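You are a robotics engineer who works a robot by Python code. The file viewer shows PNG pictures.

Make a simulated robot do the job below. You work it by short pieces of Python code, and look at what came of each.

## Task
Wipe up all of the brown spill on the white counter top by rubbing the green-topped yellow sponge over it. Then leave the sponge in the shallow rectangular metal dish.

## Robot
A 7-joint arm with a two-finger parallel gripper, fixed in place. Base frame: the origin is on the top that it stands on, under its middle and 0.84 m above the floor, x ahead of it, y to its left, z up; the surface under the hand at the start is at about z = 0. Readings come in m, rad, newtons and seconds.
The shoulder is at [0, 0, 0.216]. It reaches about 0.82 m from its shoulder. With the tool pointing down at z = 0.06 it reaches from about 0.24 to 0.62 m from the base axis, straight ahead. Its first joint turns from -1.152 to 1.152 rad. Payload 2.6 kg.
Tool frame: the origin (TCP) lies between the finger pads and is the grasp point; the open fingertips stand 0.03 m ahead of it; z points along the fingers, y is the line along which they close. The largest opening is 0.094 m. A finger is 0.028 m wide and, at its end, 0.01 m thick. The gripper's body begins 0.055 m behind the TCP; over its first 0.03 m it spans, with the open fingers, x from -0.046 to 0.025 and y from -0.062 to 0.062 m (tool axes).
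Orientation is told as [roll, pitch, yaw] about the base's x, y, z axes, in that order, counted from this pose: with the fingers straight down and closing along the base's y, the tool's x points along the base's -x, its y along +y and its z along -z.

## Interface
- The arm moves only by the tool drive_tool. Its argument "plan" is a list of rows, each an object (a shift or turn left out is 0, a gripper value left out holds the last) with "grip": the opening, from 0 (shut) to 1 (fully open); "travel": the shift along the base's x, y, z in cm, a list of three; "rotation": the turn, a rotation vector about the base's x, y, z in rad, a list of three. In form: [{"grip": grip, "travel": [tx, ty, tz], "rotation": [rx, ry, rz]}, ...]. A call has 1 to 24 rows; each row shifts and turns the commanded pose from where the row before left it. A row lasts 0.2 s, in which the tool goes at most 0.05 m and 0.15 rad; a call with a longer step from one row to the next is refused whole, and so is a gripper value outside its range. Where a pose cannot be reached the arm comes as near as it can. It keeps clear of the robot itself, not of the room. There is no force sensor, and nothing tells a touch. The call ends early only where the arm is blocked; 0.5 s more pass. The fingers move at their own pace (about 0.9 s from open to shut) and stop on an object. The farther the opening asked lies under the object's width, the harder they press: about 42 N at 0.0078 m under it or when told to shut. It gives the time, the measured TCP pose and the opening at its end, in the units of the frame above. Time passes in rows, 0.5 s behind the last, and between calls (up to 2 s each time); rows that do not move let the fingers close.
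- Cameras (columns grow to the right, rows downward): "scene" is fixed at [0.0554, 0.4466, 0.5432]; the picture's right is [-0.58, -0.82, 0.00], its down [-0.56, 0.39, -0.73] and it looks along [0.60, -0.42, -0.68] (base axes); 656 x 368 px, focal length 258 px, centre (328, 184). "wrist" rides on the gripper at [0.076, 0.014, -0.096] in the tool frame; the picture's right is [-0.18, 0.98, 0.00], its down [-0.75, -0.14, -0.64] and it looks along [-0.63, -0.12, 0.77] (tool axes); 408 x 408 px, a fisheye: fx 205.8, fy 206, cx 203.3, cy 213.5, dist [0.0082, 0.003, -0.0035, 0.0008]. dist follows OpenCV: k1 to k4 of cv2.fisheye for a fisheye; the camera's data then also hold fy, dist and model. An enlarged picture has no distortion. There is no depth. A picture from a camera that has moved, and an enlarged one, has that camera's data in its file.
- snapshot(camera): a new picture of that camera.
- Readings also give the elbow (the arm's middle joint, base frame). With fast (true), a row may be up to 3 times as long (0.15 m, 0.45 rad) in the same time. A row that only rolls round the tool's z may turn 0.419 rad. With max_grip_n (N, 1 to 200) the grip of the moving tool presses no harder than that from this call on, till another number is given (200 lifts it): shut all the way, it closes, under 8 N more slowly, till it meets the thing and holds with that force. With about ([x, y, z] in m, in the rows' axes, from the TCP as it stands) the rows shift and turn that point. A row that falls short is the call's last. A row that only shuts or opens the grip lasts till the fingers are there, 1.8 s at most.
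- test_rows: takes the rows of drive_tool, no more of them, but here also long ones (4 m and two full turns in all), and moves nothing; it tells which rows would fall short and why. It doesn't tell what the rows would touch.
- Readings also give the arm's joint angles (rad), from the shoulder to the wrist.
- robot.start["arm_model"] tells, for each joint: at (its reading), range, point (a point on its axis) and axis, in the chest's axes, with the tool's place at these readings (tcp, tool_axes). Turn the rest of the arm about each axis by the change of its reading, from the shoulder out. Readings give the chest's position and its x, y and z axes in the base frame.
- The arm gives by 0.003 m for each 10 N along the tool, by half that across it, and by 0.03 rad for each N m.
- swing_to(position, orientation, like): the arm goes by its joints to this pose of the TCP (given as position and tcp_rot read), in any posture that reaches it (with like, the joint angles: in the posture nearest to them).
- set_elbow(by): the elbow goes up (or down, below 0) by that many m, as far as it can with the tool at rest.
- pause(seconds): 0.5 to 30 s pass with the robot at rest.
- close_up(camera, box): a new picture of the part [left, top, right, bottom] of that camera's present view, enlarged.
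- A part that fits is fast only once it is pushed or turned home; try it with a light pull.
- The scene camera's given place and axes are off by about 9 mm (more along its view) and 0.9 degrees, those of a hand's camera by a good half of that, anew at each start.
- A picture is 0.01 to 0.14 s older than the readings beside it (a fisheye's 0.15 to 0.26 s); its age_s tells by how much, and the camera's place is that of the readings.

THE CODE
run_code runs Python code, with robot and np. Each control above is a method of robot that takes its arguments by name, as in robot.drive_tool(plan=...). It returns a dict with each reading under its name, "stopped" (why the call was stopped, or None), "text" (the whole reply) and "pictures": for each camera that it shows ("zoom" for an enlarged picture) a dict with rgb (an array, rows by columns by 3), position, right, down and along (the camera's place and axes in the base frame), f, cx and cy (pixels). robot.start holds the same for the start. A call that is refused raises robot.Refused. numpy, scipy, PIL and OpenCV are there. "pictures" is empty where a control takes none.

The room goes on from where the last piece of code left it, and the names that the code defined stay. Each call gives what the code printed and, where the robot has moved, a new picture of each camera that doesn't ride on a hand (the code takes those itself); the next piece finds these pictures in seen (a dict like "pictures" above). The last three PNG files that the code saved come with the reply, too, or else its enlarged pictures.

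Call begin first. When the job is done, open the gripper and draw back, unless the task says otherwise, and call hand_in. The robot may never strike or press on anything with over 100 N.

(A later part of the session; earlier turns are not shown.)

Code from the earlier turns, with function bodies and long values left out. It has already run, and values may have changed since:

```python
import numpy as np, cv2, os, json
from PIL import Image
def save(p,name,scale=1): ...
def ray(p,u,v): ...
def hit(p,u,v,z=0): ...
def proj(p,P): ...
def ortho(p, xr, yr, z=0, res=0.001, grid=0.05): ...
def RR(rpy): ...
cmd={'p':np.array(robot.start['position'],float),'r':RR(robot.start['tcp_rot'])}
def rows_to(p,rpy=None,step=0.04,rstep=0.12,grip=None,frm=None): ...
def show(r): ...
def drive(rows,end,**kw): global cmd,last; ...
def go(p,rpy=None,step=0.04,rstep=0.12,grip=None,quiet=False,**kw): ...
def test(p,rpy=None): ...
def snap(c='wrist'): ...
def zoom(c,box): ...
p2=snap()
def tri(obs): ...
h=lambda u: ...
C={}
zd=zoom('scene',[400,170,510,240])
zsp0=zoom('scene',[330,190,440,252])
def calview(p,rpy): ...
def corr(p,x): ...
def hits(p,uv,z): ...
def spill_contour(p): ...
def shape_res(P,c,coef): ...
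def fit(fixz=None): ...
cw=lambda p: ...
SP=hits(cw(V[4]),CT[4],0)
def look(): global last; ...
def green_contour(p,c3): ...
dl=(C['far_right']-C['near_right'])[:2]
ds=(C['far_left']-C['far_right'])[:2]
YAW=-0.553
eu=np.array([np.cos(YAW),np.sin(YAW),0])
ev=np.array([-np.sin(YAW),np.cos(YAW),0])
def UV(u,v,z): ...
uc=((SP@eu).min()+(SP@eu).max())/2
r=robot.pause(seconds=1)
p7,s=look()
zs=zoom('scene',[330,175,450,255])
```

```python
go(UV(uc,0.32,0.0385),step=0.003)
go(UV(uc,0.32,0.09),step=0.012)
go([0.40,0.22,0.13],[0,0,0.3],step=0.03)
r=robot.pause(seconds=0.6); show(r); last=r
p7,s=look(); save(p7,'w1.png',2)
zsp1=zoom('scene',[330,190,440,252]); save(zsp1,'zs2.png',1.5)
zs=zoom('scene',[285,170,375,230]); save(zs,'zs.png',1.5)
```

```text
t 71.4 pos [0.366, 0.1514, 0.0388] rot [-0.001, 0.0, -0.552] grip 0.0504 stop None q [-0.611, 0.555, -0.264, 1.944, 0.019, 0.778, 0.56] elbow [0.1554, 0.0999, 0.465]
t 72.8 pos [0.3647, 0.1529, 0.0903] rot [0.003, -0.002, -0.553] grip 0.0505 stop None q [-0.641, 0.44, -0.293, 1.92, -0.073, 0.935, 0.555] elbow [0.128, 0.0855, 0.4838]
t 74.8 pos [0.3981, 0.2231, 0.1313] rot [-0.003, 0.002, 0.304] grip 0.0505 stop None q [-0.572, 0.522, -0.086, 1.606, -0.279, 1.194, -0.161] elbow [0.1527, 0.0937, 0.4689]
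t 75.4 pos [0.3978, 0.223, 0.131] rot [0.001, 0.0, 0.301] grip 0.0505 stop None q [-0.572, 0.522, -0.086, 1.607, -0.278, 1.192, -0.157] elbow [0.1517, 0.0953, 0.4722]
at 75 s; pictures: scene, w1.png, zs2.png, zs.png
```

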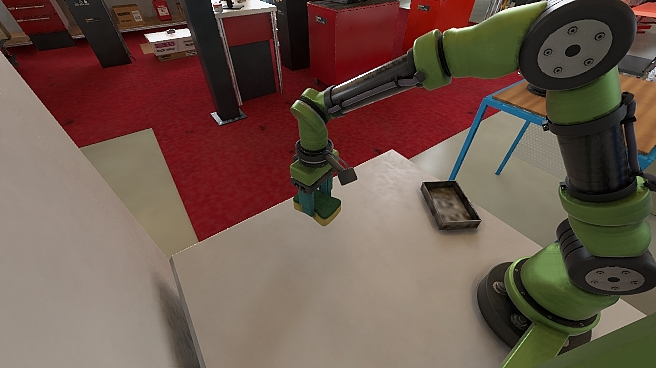

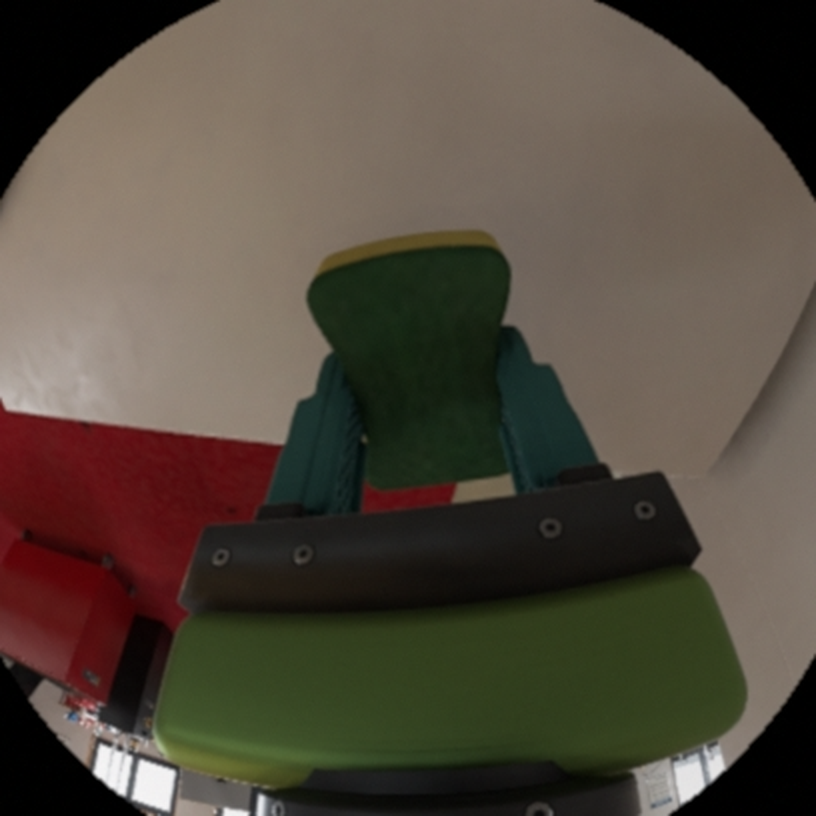

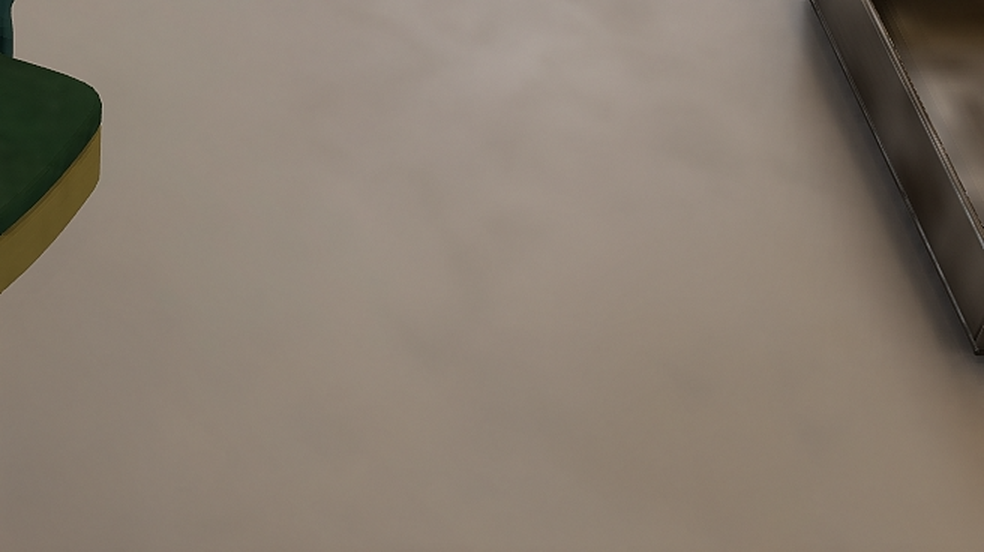

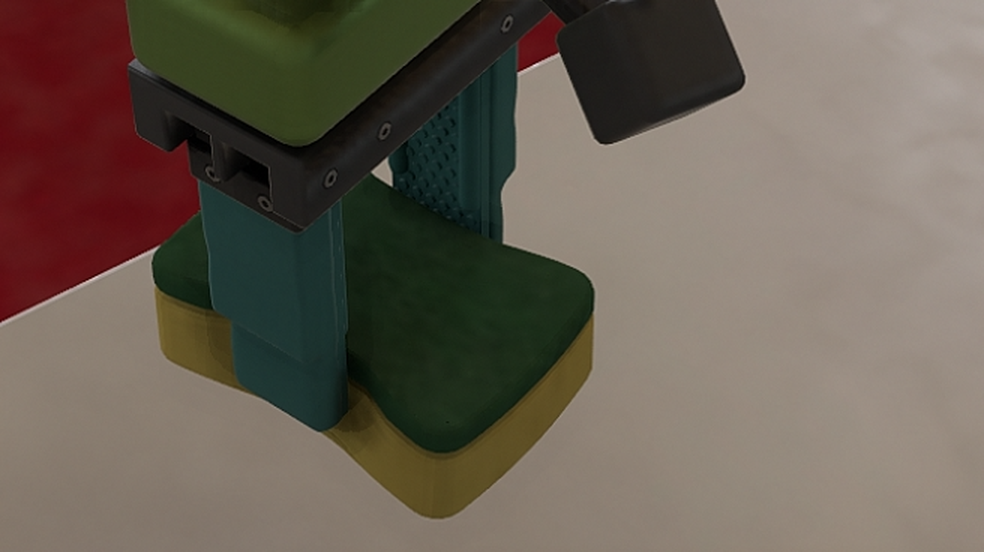

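```python
def enh(a,b=None,g=12):
    a=cv2.GaussianBlur(a.astype(np.float32),(0,0),1.2)
    bg=cv2.GaussianBlur(cv2.medianBlur(a.astype(np.uint8),101).astype(np.float32),(0,0),15)
    return np.clip(128+g*(a-bg),0,255).astype(np.uint8)
Image.fromarray(np.vstack([np.hstack([zsp0['rgb'],zsp1['rgb']]),np.hstack([enh(zsp0['rgb']),enh(zsp1['rgb'])])])).save('cmp.png')
```

```text
at 75 s; pictures: cmp.png
```

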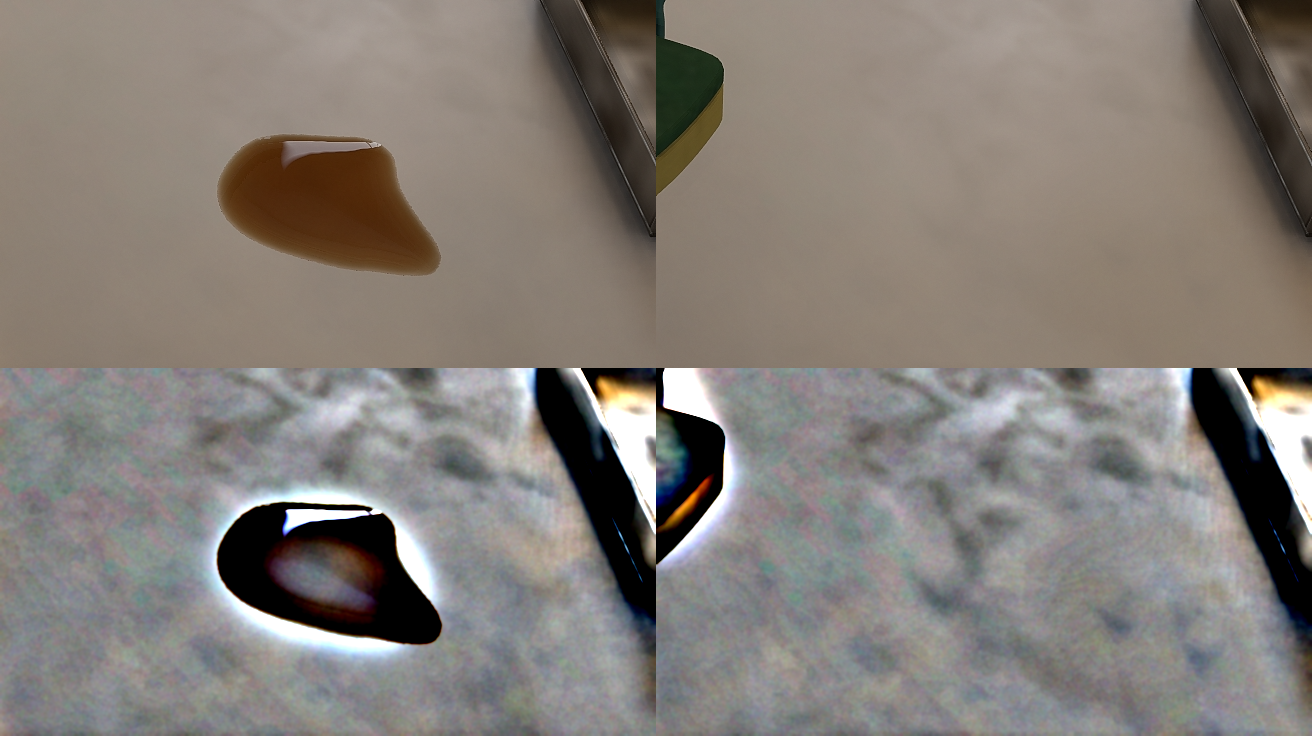

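```python
go(UV(uc+0.022,0.32,0.08),[0,0,YAW],step=0.03)
go(UV(uc+0.022,0.32,0.05),step=0.015,quiet=True)
go(UV(uc+0.022,0.32,0.0385),step=0.004)
go(UV(uc+0.022,0.165,0.0385),step=0.007)
test(UV(uc-0.02,0.17,0.0385))
go(UV(uc-0.02,0.17,0.0385),step=0.006)
zs=zoom('scene',[345,175,465,255]); save(zs,'zs.png',1.5)
go(UV(uc-0.02,0.32,0.0385),step=0.007)
go(UV(uc-0.02,0.32,0.09),step=0.012)
go([0.43,0.16,0.16],[0,0,0.0],step=0.03)
r=robot.pause(seconds=0.6); show(r); last=r
p8,s=look(); save(p8,'w1.png',2)
zsp2=zoom('scene',[330,190,440,252]); 
Image.fromarray(np.vstack([np.hstack([zsp1['rgb'],zsp2['rgb']]),np.hstack([enh(zsp1['rgb']),enh(zsp2['rgb'])])])).save('cmp.png')
```

```text
t 77.4 pos [0.3823, 0.1394, 0.0783] rot [0.003, 0.003, -0.555] grip 0.0505 stop None q [-0.607, 0.499, -0.318, 1.874, -0.03, 0.934, 0.483] elbow [0.1427, 0.091, 0.4762]
t 79.1 pos [0.3834, 0.1415, 0.0415] rot [0.007, 0.001, -0.551] grip 0.0505 stop None q [-0.583, 0.585, -0.288, 1.89, 0.04, 0.815, 0.487] elbow [0.1668, 0.1019, 0.4586]
t 84.0 pos [0.3043, 0.0106, 0.0408] rot [0.009, 0.0, -0.552] grip 0.0504 stop None q [-0.319, 0.358, -0.314, 2.3, 0.091, 0.588, 0.215] elbow [0.128, 0.0332, 0.4974]
every row is in reach
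t 85.9 pos [0.2702, 0.0359, 0.0394] rot [0.004, -0.001, -0.552] grip 0.0504 stop None q [-0.431, 0.293, -0.319, 2.412, 0.079, 0.529, 0.353] elbow [0.1068, 0.0404, 0.508]
t 90.7 pos [0.3484, 0.1634, 0.0405] rot [0.0, 0.004, -0.556] grip 0.0504 stop None q [-0.66, 0.532, -0.269, 1.983, 0.028, 0.763, 0.604] elbow [0.1448, 0.1058, 0.4712]
t 92.1 pos [0.3489, 0.164, 0.0899] rot [0.003, 0.002, -0.552] grip 0.0505 stop None q [-0.689, 0.415, -0.298, 1.958, -0.068, 0.922, 0.6] elbow [0.1211, 0.0886, 0.4878]
t 93.5 pos [0.4284, 0.1629, 0.1598] rot [0.002, 0.003, 0.004] grip 0.0505 stop None q [-0.506, 0.494, -0.194, 1.559, -0.258, 1.295, -0.079] elbow [0.1544, 0.0795, 0.4772]
t 94.1 pos [0.4283, 0.1629, 0.1597] rot [-0.001, 0.0, 0.003] grip 0.0505 stop None q [-0.508, 0.492, -0.195, 1.562, -0.257, 1.292, -0.073] elbow [0.1544, 0.0795, 0.4772]
at 94 s; pictures: scene, zs.png, w1.png, cmp.png
```

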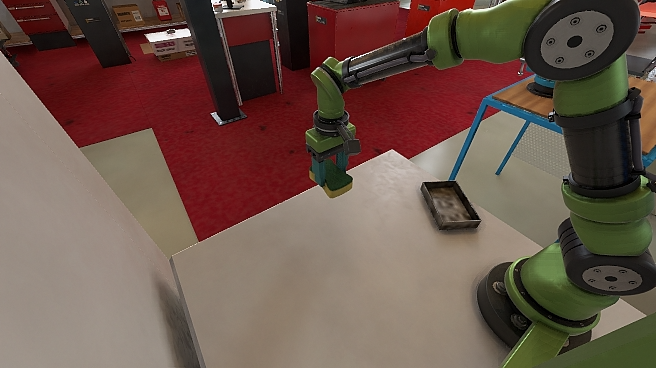

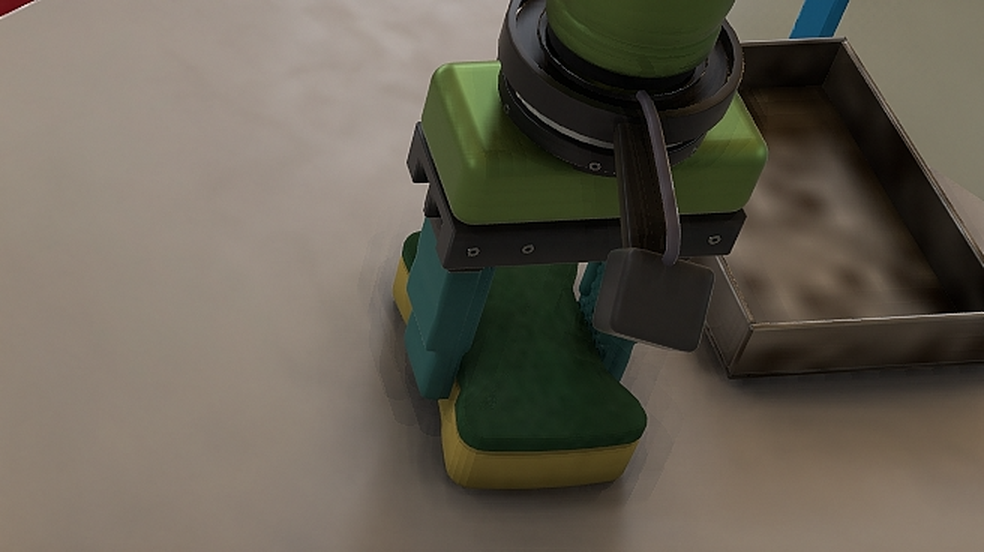

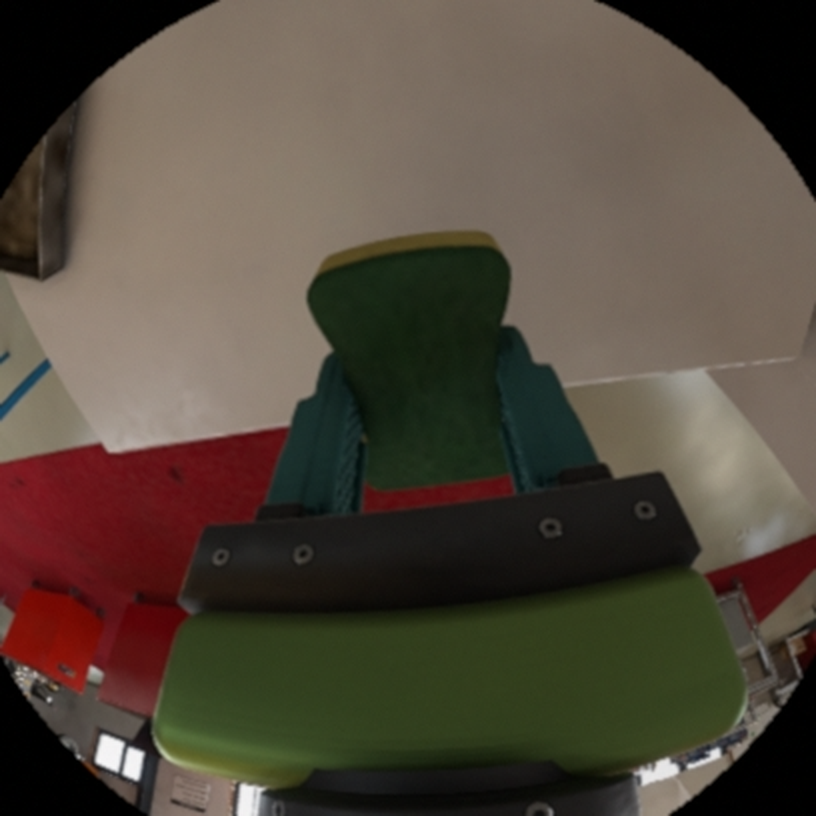

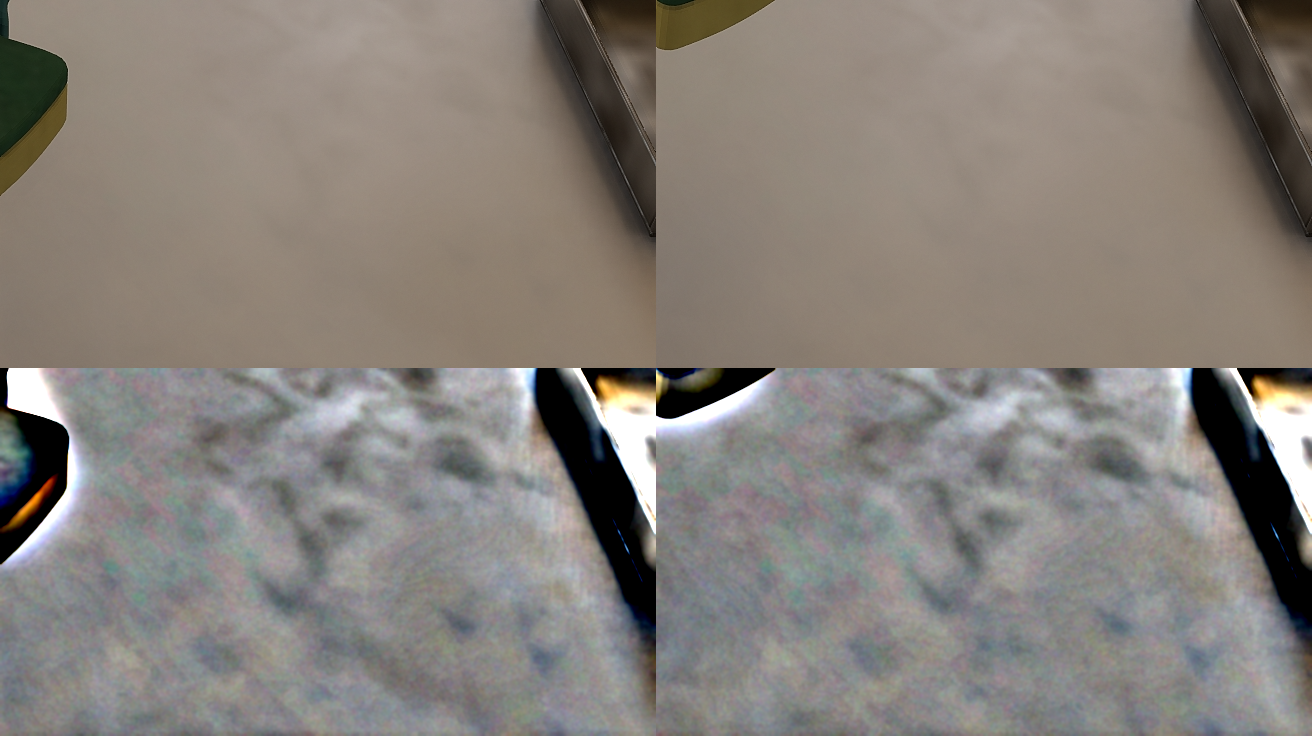

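```python
go(UV(0.33,0.10,0.14),[0,0,YAW],step=0.03)
test(UV(0.35,0.044,0.10))
go(UV(0.36,0.044,0.10),step=0.02)
r=robot.pause(seconds=0.8); show(r); last=r
p9,s=look(); 
zw=zoom('wrist',[104,20,304,220]); save(zw,'zw.png',2)
def ortho_uv(p,ur,vr,z,res=0.00025,grid=0.01):
    us=np.arange(ur[1],ur[0],-res); vs=np.arange(vr[1],vr[0],-res)
    U,W=np.meshgrid(us,vs,indexing='ij')
    P=U[...,None]*eu+W[...,None]*ev+np.array([0,0,z])
    uv=np.nan_to_num(proj(p,P),nan=-10).astype(np.float32)
    im=cv2.remap(p['rgb'],uv[...,0],uv[...,1],cv2.INTER_CUBIC)
    im=(255*(im/255.)**0.6).astype(np.uint8)
    for x in np.arange(np.ceil(ur[0]/grid)*grid,ur[1],grid):
        r=int(round((ur[1]-x)/res)); ov=im.copy(); cv2.line(ov,(0,r),(im.shape[1],r),(0,255,255),1); im=cv2.addWeighted(ov,0.2,im,0.8,0); cv2.putText(im,'%d'%round(x*1000),(2,r-2),0,0.4,(255,255,0),1)
    for y in np.arange(np.ceil(vr[0]/grid)*grid,vr[1],grid):
        c=int(round((vr[1]-y)/res)); ov=im.copy(); cv2.line(ov,(c,0),(c,im.shape[0]),(0,255,255),1); im=cv2.addWeighted(ov,0.2,im,0.8,0); cv2.putText(im,'%d'%round(y*1000),(c+2,12),0,0.4,(255,255,0),1)
    return im
Image.fromarray(np.hstack([ortho_uv(cw(p9),(0.19,0.38),(-0.025,0.115),0.029),ortho_uv(cw(p2),(0.19,0.38),(-0.025,0.115),0.029)])).save('o1.png')
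save(p9,'w1.png',2)
```

```text
t 96.5 pos [0.3321, -0.0844, 0.1394] rot [0.003, 0.0, -0.554] grip 0.0505 stop None q [-0.157, 0.209, -0.449, 2.072, -0.159, 1.035, -0.08] elbow [0.09, 0.0018, 0.5137]
every row is in reach
t 97.8 pos [0.329, -0.147, 0.0983] rot [0.001, 0.001, -0.554] grip 0.0505 stop None q [-0.012, 0.36, -0.501, 2.047, -0.003, 0.925, -0.323] elbow [0.1318, -0.01, 0.5002]
t 98.6 pos [0.329, -0.1469, 0.0982] rot [0.002, -0.001, -0.554] grip 0.0505 stop None q [-0.012, 0.36, -0.501, 2.047, -0.003, 0.923, -0.321] elbow [0.1318, -0.01, 0.5002]
at 99 s; pictures: scene, zw.png, o1.png, w1.png
```

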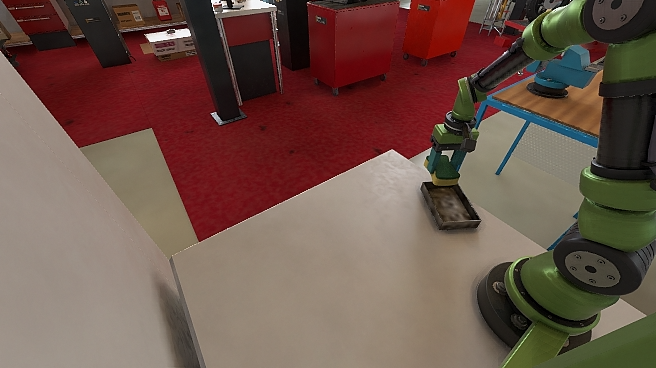

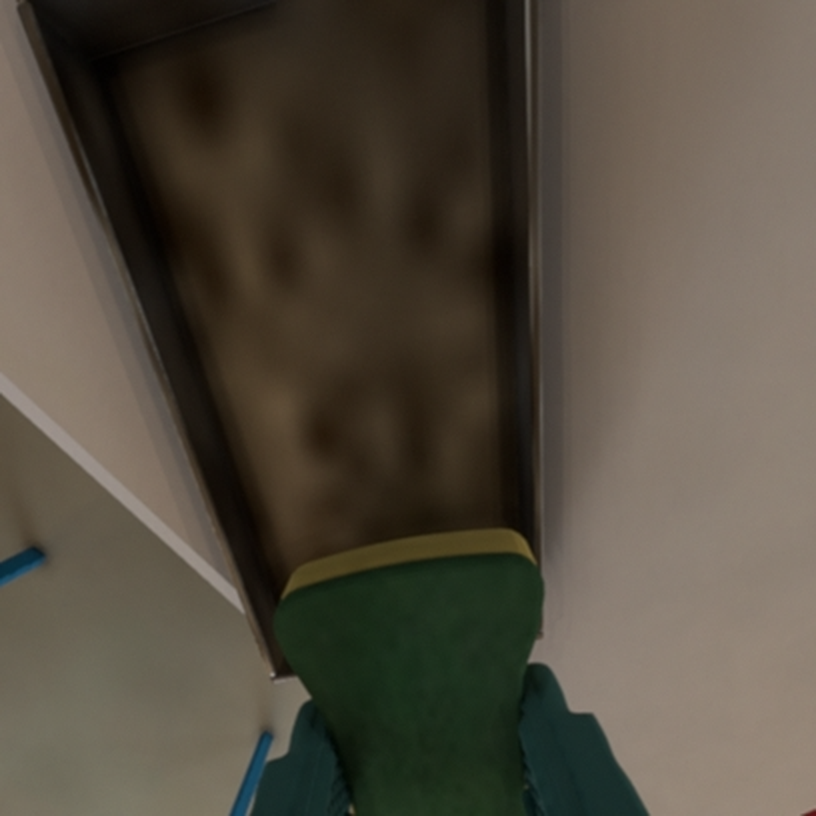

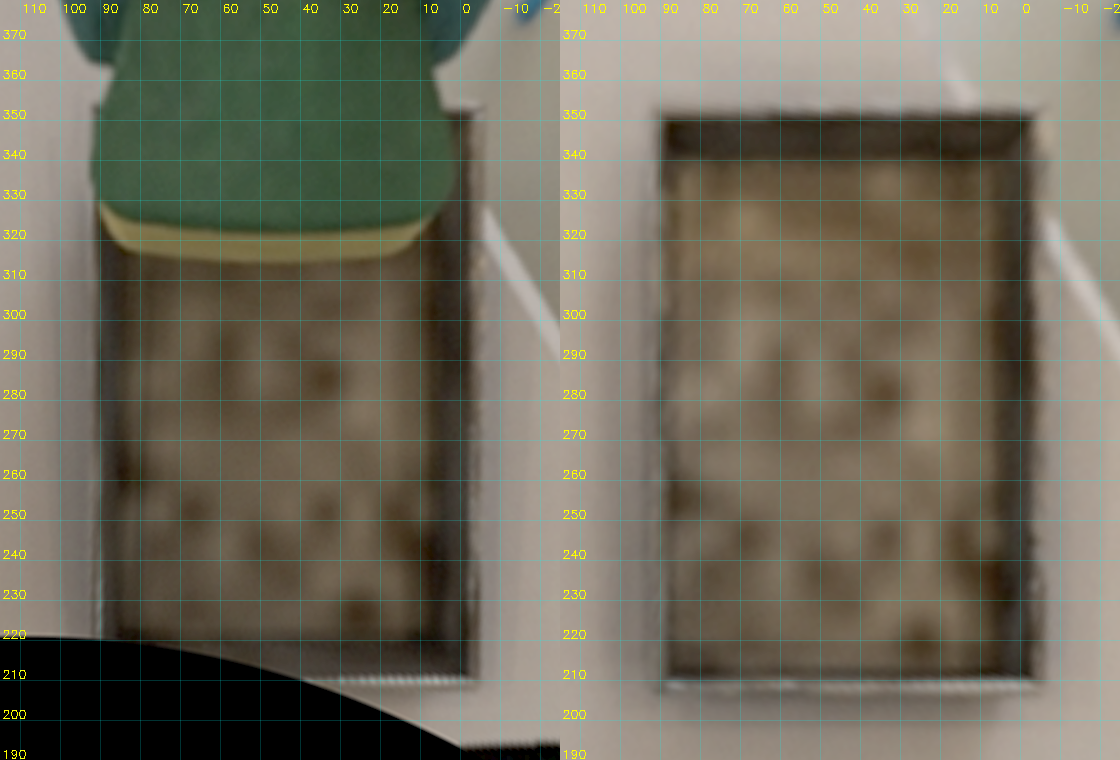

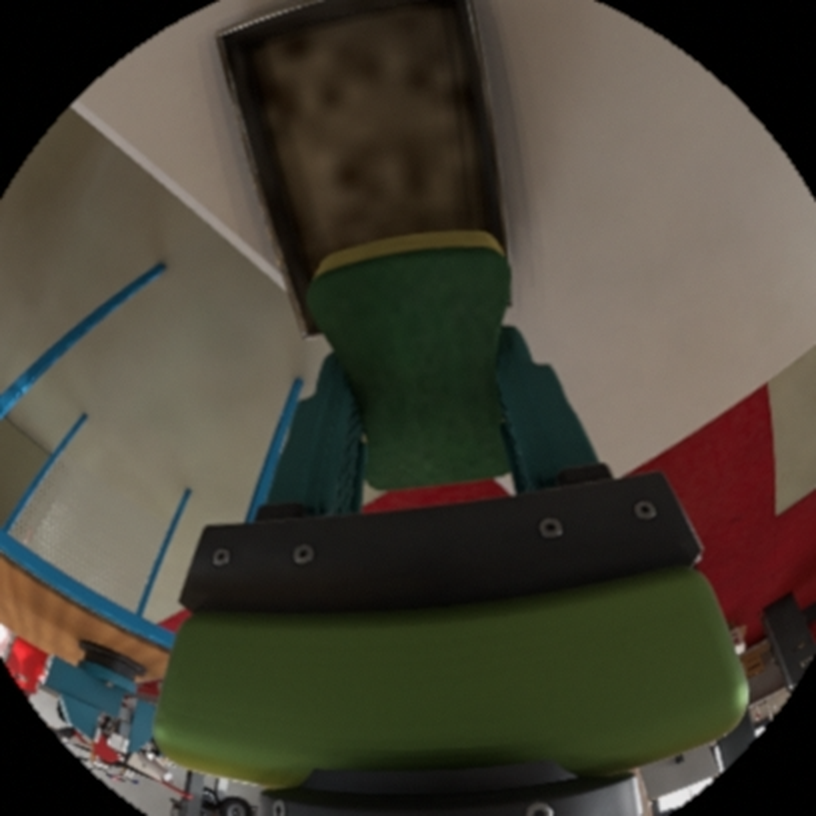

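```python
def sync():
    global cmd
    cmd={'p':np.array(last['position'],float),'r':cmd['r']}
def uvz(r): 
    p=np.array(r['position']); return np.round([p@eu,p@ev,p[2]],4)
print(uvz(last)); sync()
test(UV(0.282,0.041,0.08))
go(UV(0.282,0.041,0.098),step=0.02)
go(UV(0.282,0.041,0.078),step=0.01)
r=robot.pause(seconds=0.8); last=r; print(uvz(r))
def finger_check(z_rim=0.029):
    p,s=look(); q=cw(p)
    zt=last['position'][2]-0.03
    im=np.hstack([ortho_uv(q,(0.20,0.37),(-0.025,0.115),z_rim),ortho_uv(q,(0.20,0.37),(-0.025,0.115),zt)])
    Image.fromarray(im).save('o1.png')
    return p
p10=finger_check()
zw=zoom('wrist',[110,90,310,290]); save(zw,'zw.png',2)
zs=zoom('scene',[400,165,510,240]); save(zs,'zs.png',1.5)
```

```text
[0.3571 0.0478 0.0982]
every row is in reach
t 99.7 pos [0.2617, -0.1127, 0.1021] rot [-0.001, -0.002, -0.554] grip 0.0505 stop None q [-0.105, 0.134, -0.539, 2.327, -0.103, 0.813, -0.171] elbow [0.0655, -0.0086, 0.5198]
t 100.5 pos [0.2598, -0.1151, 0.0795] rot [-0.001, 0.002, -0.555] grip 0.0505 stop None q [-0.075, 0.204, -0.522, 2.346, -0.016, 0.73, -0.211] elbow [0.0886, -0.0081, 0.5138]
[0.2817 0.0384 0.0798]
at 101 s; pictures: scene, o1.png, zw.png, zs.png
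```

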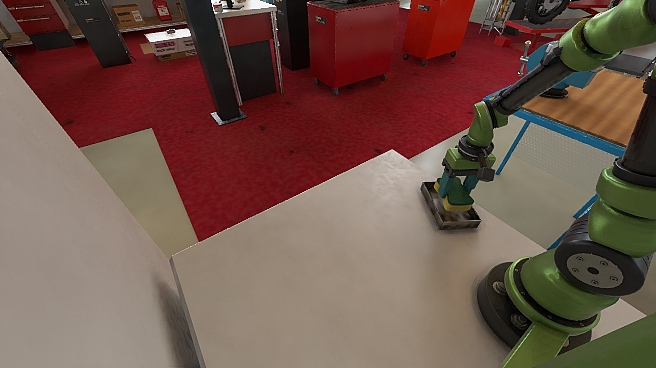

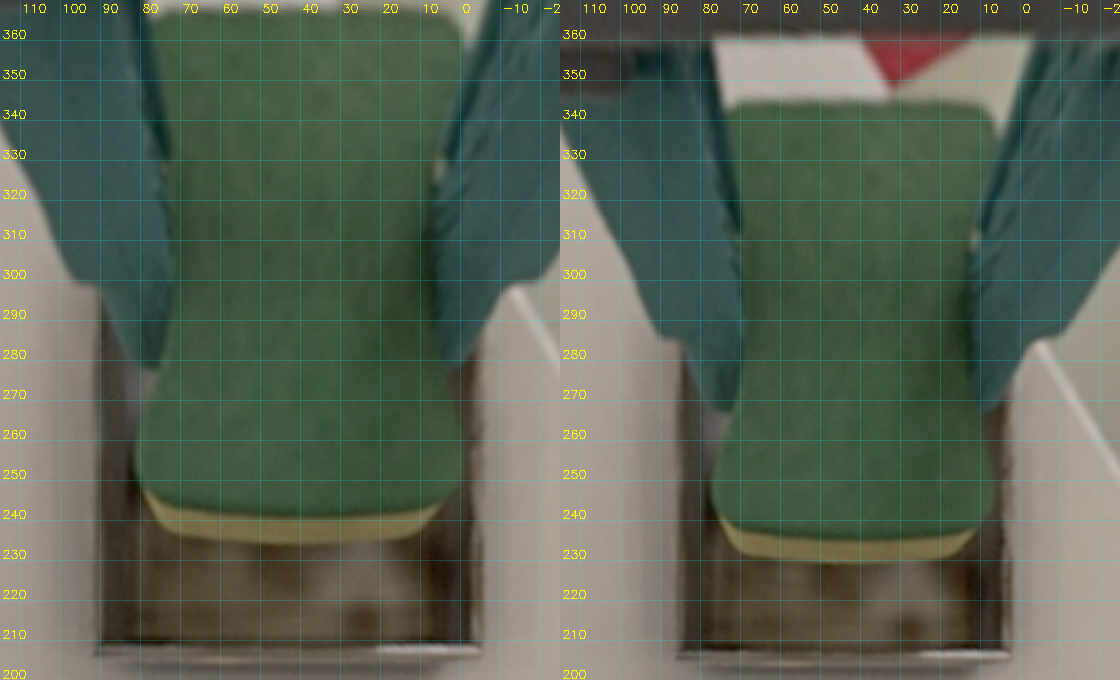

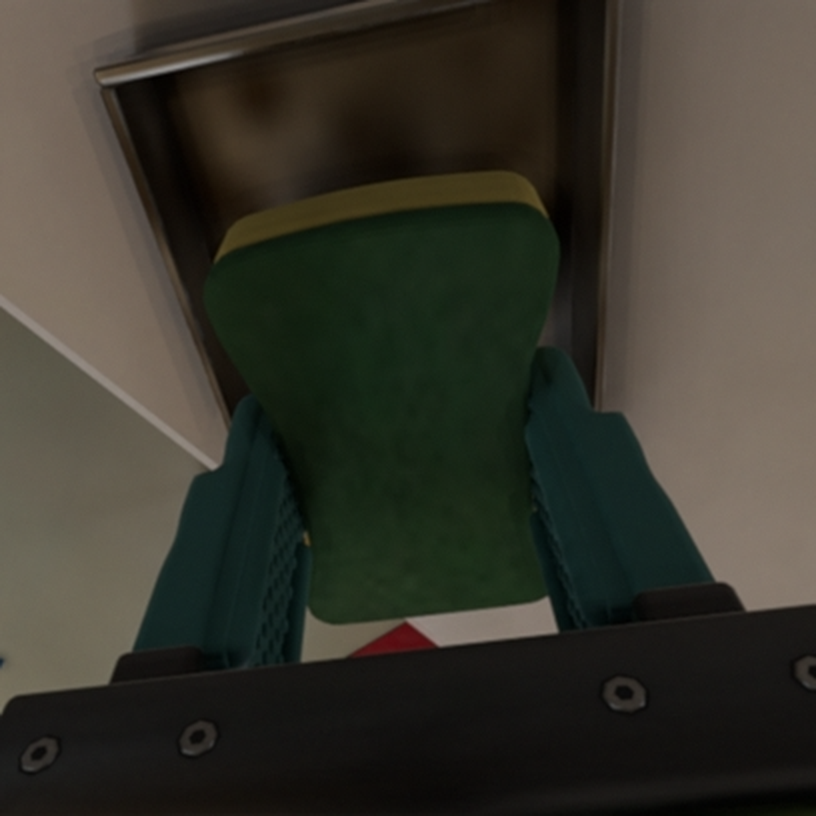

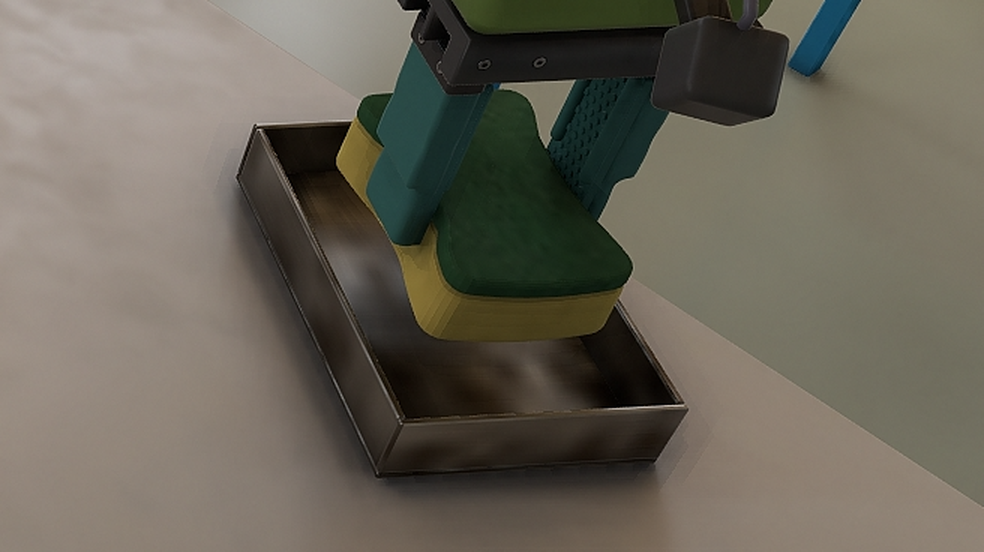

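```python
sync()
go(UV(0.2815,0.040,0.059),step=0.007)
r=robot.pause(seconds=0.8); last=r; print(uvz(r))
zw=zoom('wrist',[120,110,300,290]); save(zw,'zw.png',2)
p11,s=look()
zq=cw(zw)
Image.fromarray(np.hstack([ortho_uv(cw(p11),(0.20,0.32),(-0.015,0.105),0.029,res=0.0002),ortho_uv(zq,(0.20,0.32),(-0.015,0.105),0.029,res=0.0002)])).save('o1.png')
zs=zoom('scene',[400,165,510,240]); save(zs,'zs.png',1.5)
```

```text
t 102.2 pos [0.2607, -0.113, 0.0595] rot [-0.001, 0.002, -0.555] grip 0.0505 stop None q [-0.047, 0.271, -0.489, 2.354, 0.072, 0.649, -0.243] elbow [0.1082, -0.0078, 0.5072]
[0.2811 0.0407 0.0598]
at 103 s; pictures: scene, zw.png, o1.png, zs.png
```

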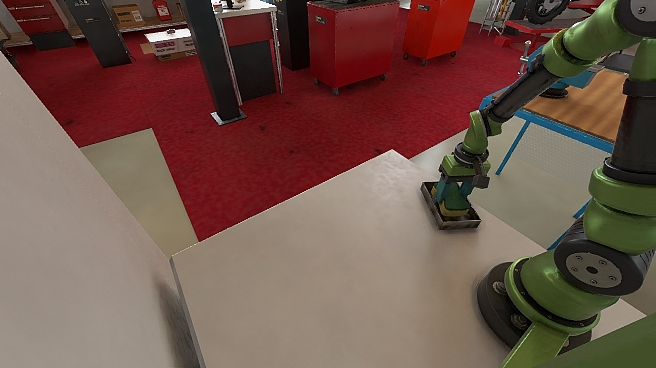

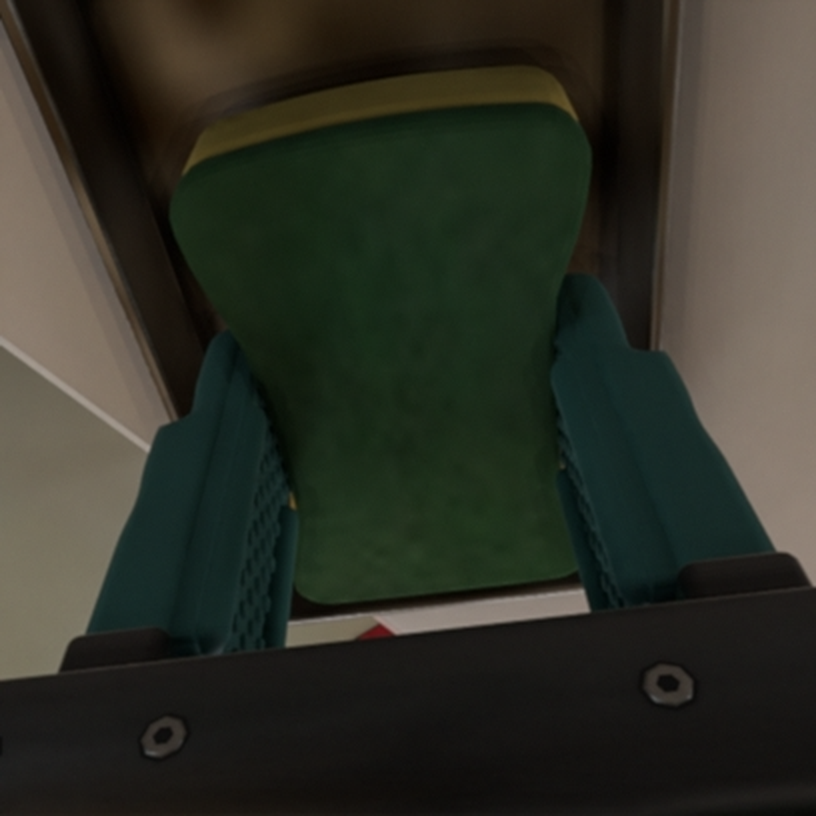

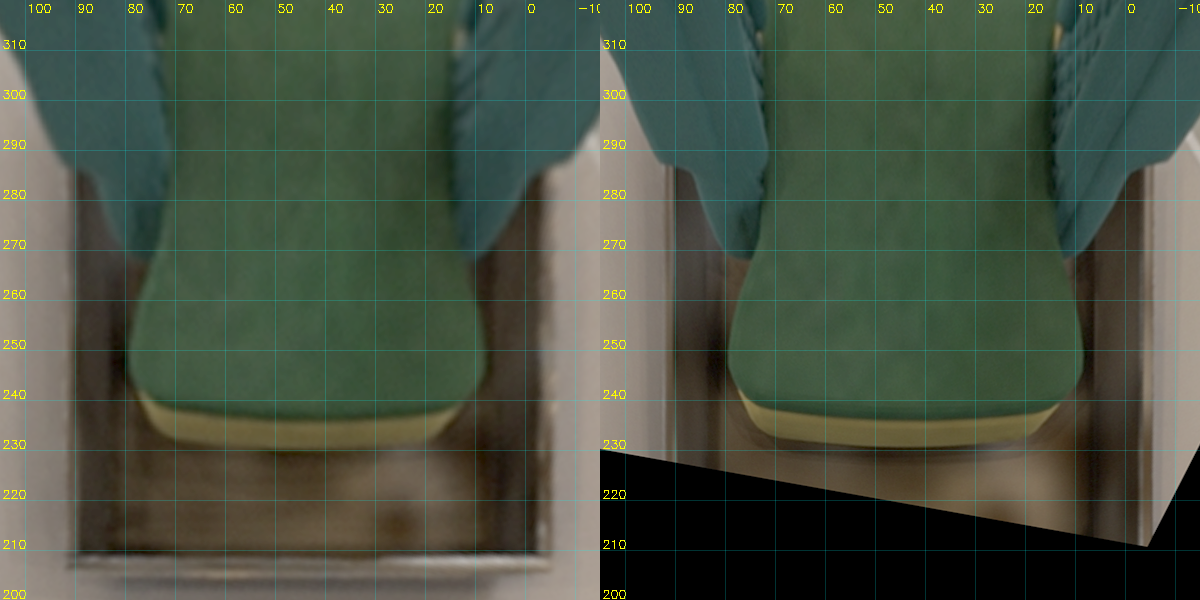

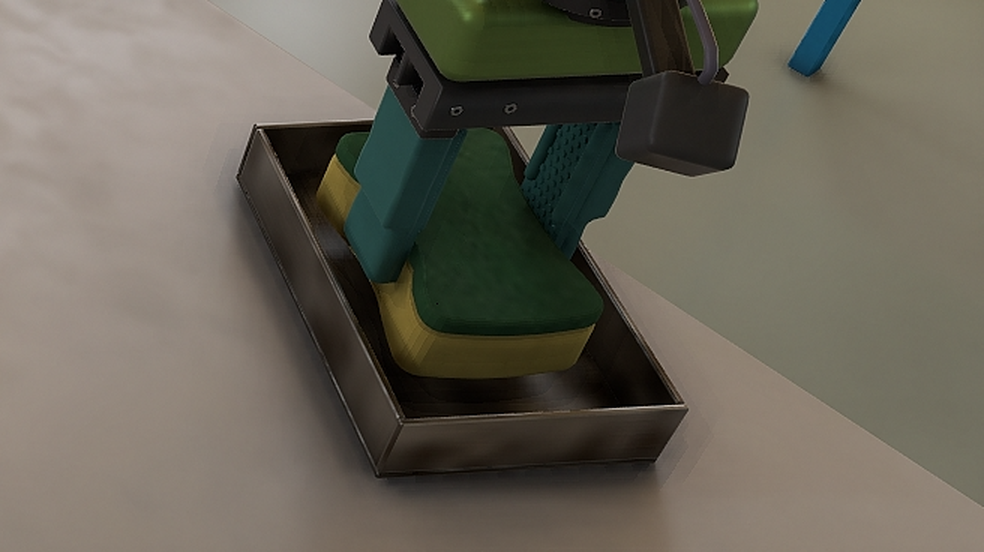

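```python
sync()
go(UV(0.2815,0.0403,0.046),step=0.004)
r=robot.drive_tool(plan=[{'grip':0.6},{'grip':0.66},{'grip':0.705},{}]); show(r); last=r
r=robot.pause(seconds=0.8); last=r; print(uvz(r), r['grip_width'])
zw=zoom('wrist',[120,110,300,290]); save(zw,'zw.png',2)
p11,s=look()
zq=cw(zw)
Image.fromarray(np.hstack([ortho_uv(cw(p11),(0.20,0.32),(-0.015,0.105),0.029,res=0.0002),ortho_uv(zq,(0.20,0.32),(-0.015,0.105),0.029,res=0.0002)])).save('o1.png')
zs=zoom('scene',[400,165,510,240]); save(zs,'zs.png',1.5)
```

```text
t 104.1 pos [0.2607, -0.1131, 0.0464] rot [-0.001, 0.002, -0.555] grip 0.0505 stop None q [-0.017, 0.312, -0.463, 2.365, 0.131, 0.595, -0.271] elbow [0.1206, -0.0128, 0.5025]
t 105.2 pos [0.2606, -0.1132, 0.046] rot [-0.001, 0.002, -0.555] grip 0.0663 stop None q [-0.016, 0.316, -0.461, 2.365, 0.134, 0.593, -0.272] elbow [0.1183, -0.0123, 0.5034]
[0.2812 0.0406 0.046 ] 0.0663
at 106 s; pictures: scene, zw.png, o1.png, zs.png
```

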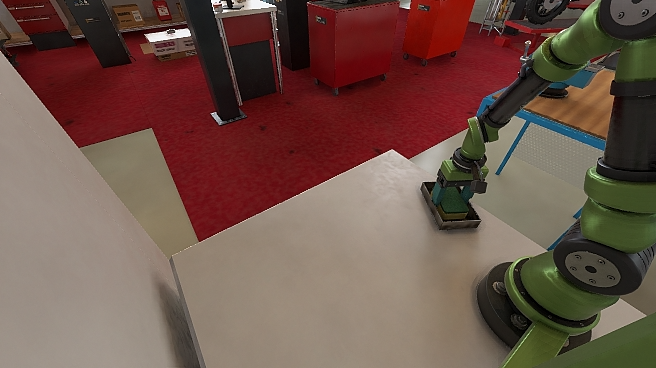

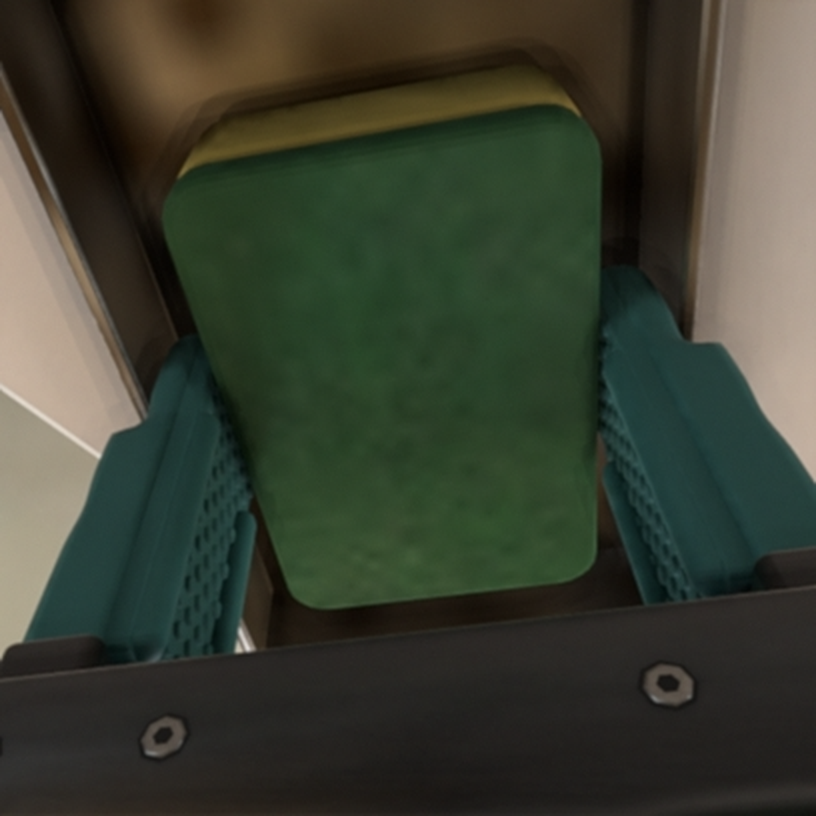

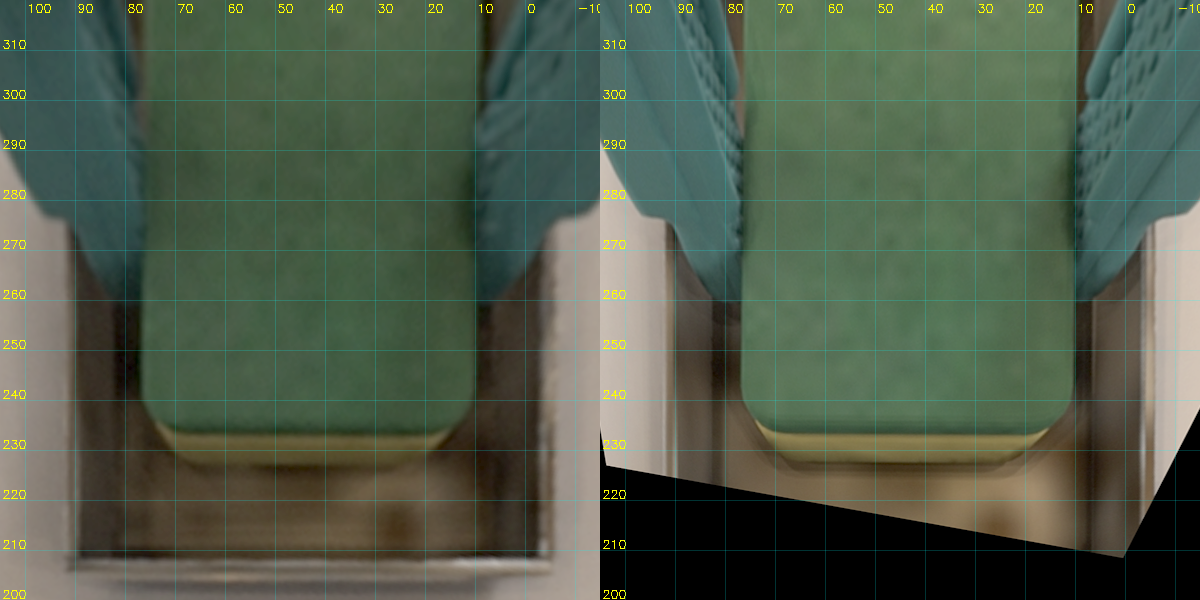

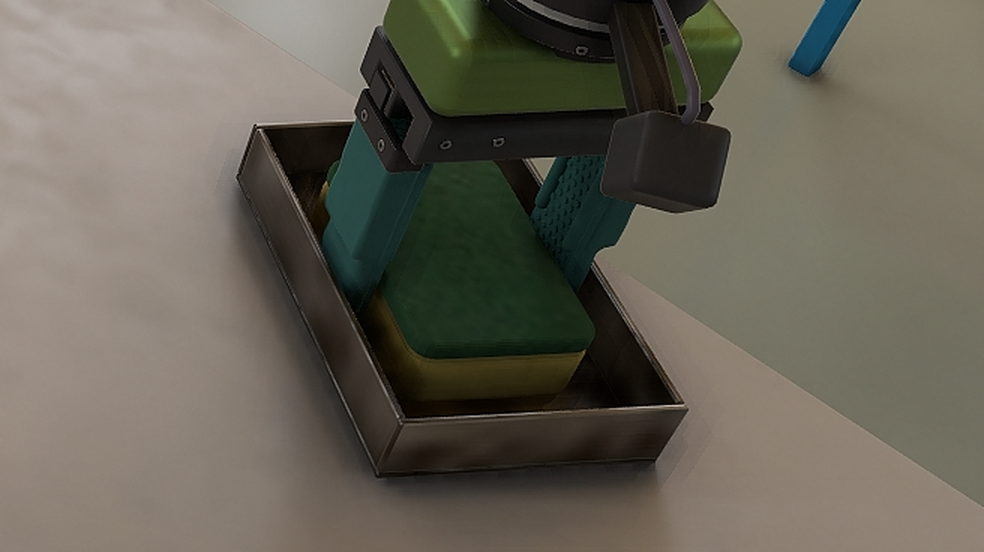

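```python
go(UV(0.2815,0.0403,0.064),step=0.003)
r=robot.pause(seconds=0.5); last=r; print(uvz(r), r['grip_width'])
zw=zoom('wrist',[120,110,300,290]); save(zw,'zw.png',2)
zs=zoom('scene',[400,165,510,240]); save(zs,'zs.png',1.5)
```

```text
t 107.5 pos [0.2622, -0.1141, 0.065] rot [-0.001, 0.002, -0.555] grip 0.0663 stop None q [-0.051, 0.257, -0.494, 2.354, 0.052, 0.665, -0.236] elbow [0.1033, -0.0081, 0.5098]
[0.2831 0.0407 0.0648] 0.0663
at 108 s; pictures: scene, zw.png, zs.png
```

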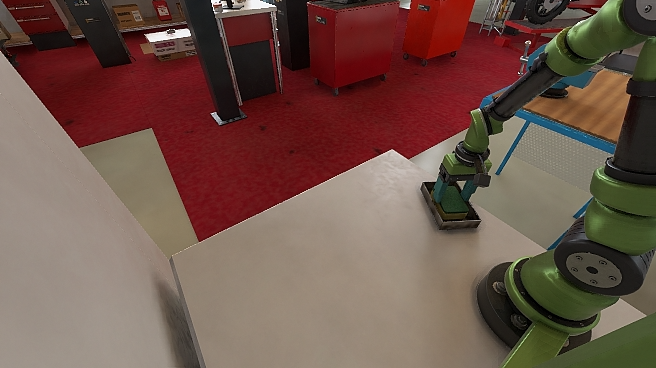

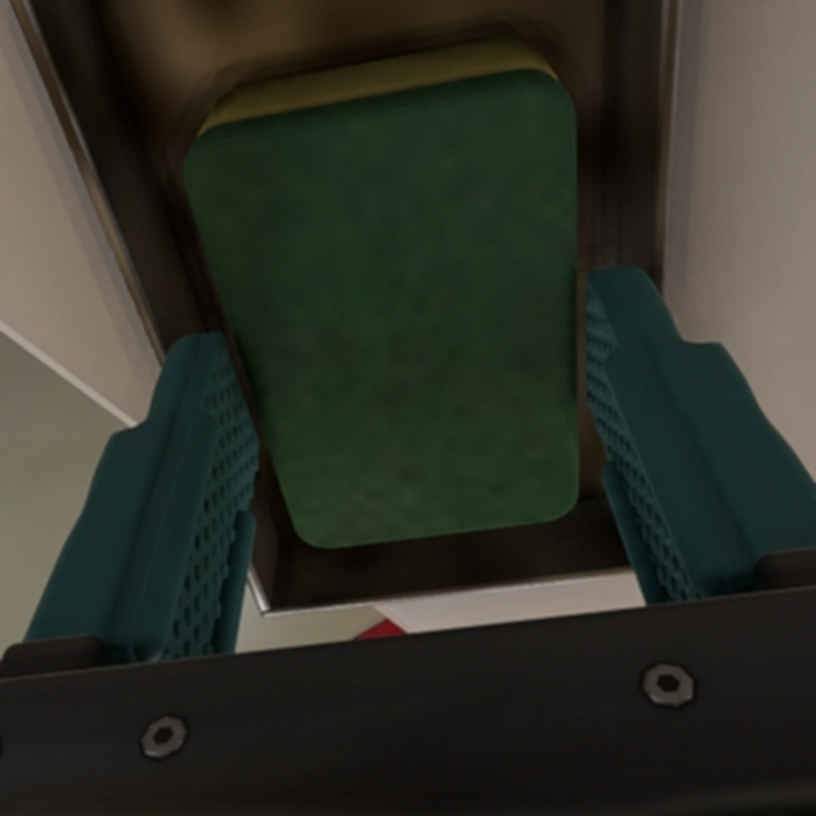

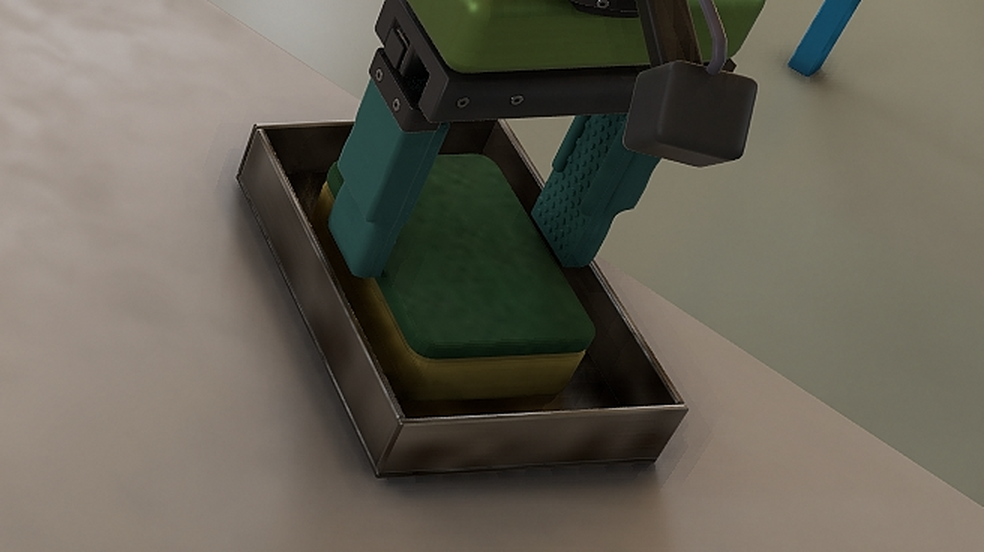

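```python
go(UV(0.2815,0.0403,0.10),step=0.012)
go(UV(0.2815,0.0403,0.17),step=0.03,grip=1.0)
go([0.36,0.08,0.19],[0,0,0],step=0.035)
r=robot.pause(seconds=1.0); last=r
pf,s=look()
zw=zoom('wrist',[110,20,290,200])
go([0.27,0.25,0.27],[0,0,0],step=0.035)
r=robot.pause(seconds=2.0); last=r; show(r)
pf2,s=look()
Image.fromarray(np.hstack([pf['rgb'],zw['rgb'],pf2['rgb']])).save('w1.png')
zd2=zoom('scene',[400,170,510,240])
zsp3=zoom('scene',[330,190,440,252])
zall=zoom('scene',[170,140,560,360])
Image.fromarray(np.vstack([np.hstack([zd['rgb'],zd2['rgb']]),np.hstack([zsp3['rgb'],zall['rgb']])])).save('cmp.png')
```

```text
t 109.0 pos [0.2605, -0.1125, 0.1001] rot [-0.001, 0.0, -0.553] grip 0.0663 stop None q [-0.098, 0.14, -0.532, 2.327, -0.101, 0.812, -0.173] elbow [0.0665, -0.007, 0.521]
t 110.1 pos [0.2618, -0.1131, 0.1711] rot [0.001, -0.001, -0.555] grip 0.0938 stop None q [-0.129, -0.044, -0.527, 2.225, -0.33, 1.117, -0.131] elbow [0.0126, -0.0127, 0.5271]
t 112.2 pos [0.3609, 0.0805, 0.187] rot [0.002, -0.002, 0.002] grip 0.0938 stop None q [-0.405, 0.19, -0.208, 1.895, -0.298, 1.243, -0.166] elbow [0.0809, 0.0306, 0.5135]
t 114.9 pos [0.2697, 0.2496, 0.269] rot [0.002, -0.004, 0.0] grip 0.0938 stop None q [-0.721, 0.106, 0.031, 1.723, -0.464, 1.56, 0.293] elbow [0.0462, 0.0375, 0.5205]
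t 116.9 pos [0.2697, 0.2496, 0.2692] rot [0.002, -0.004, 0.0] grip 0.0938 stop None q [-0.721, 0.105, 0.031, 1.723, -0.464, 1.56, 0.293] elbow [0.0462, 0.0375, 0.5205]
at 117 s; pictures: scene, w1.png, cmp.png
```

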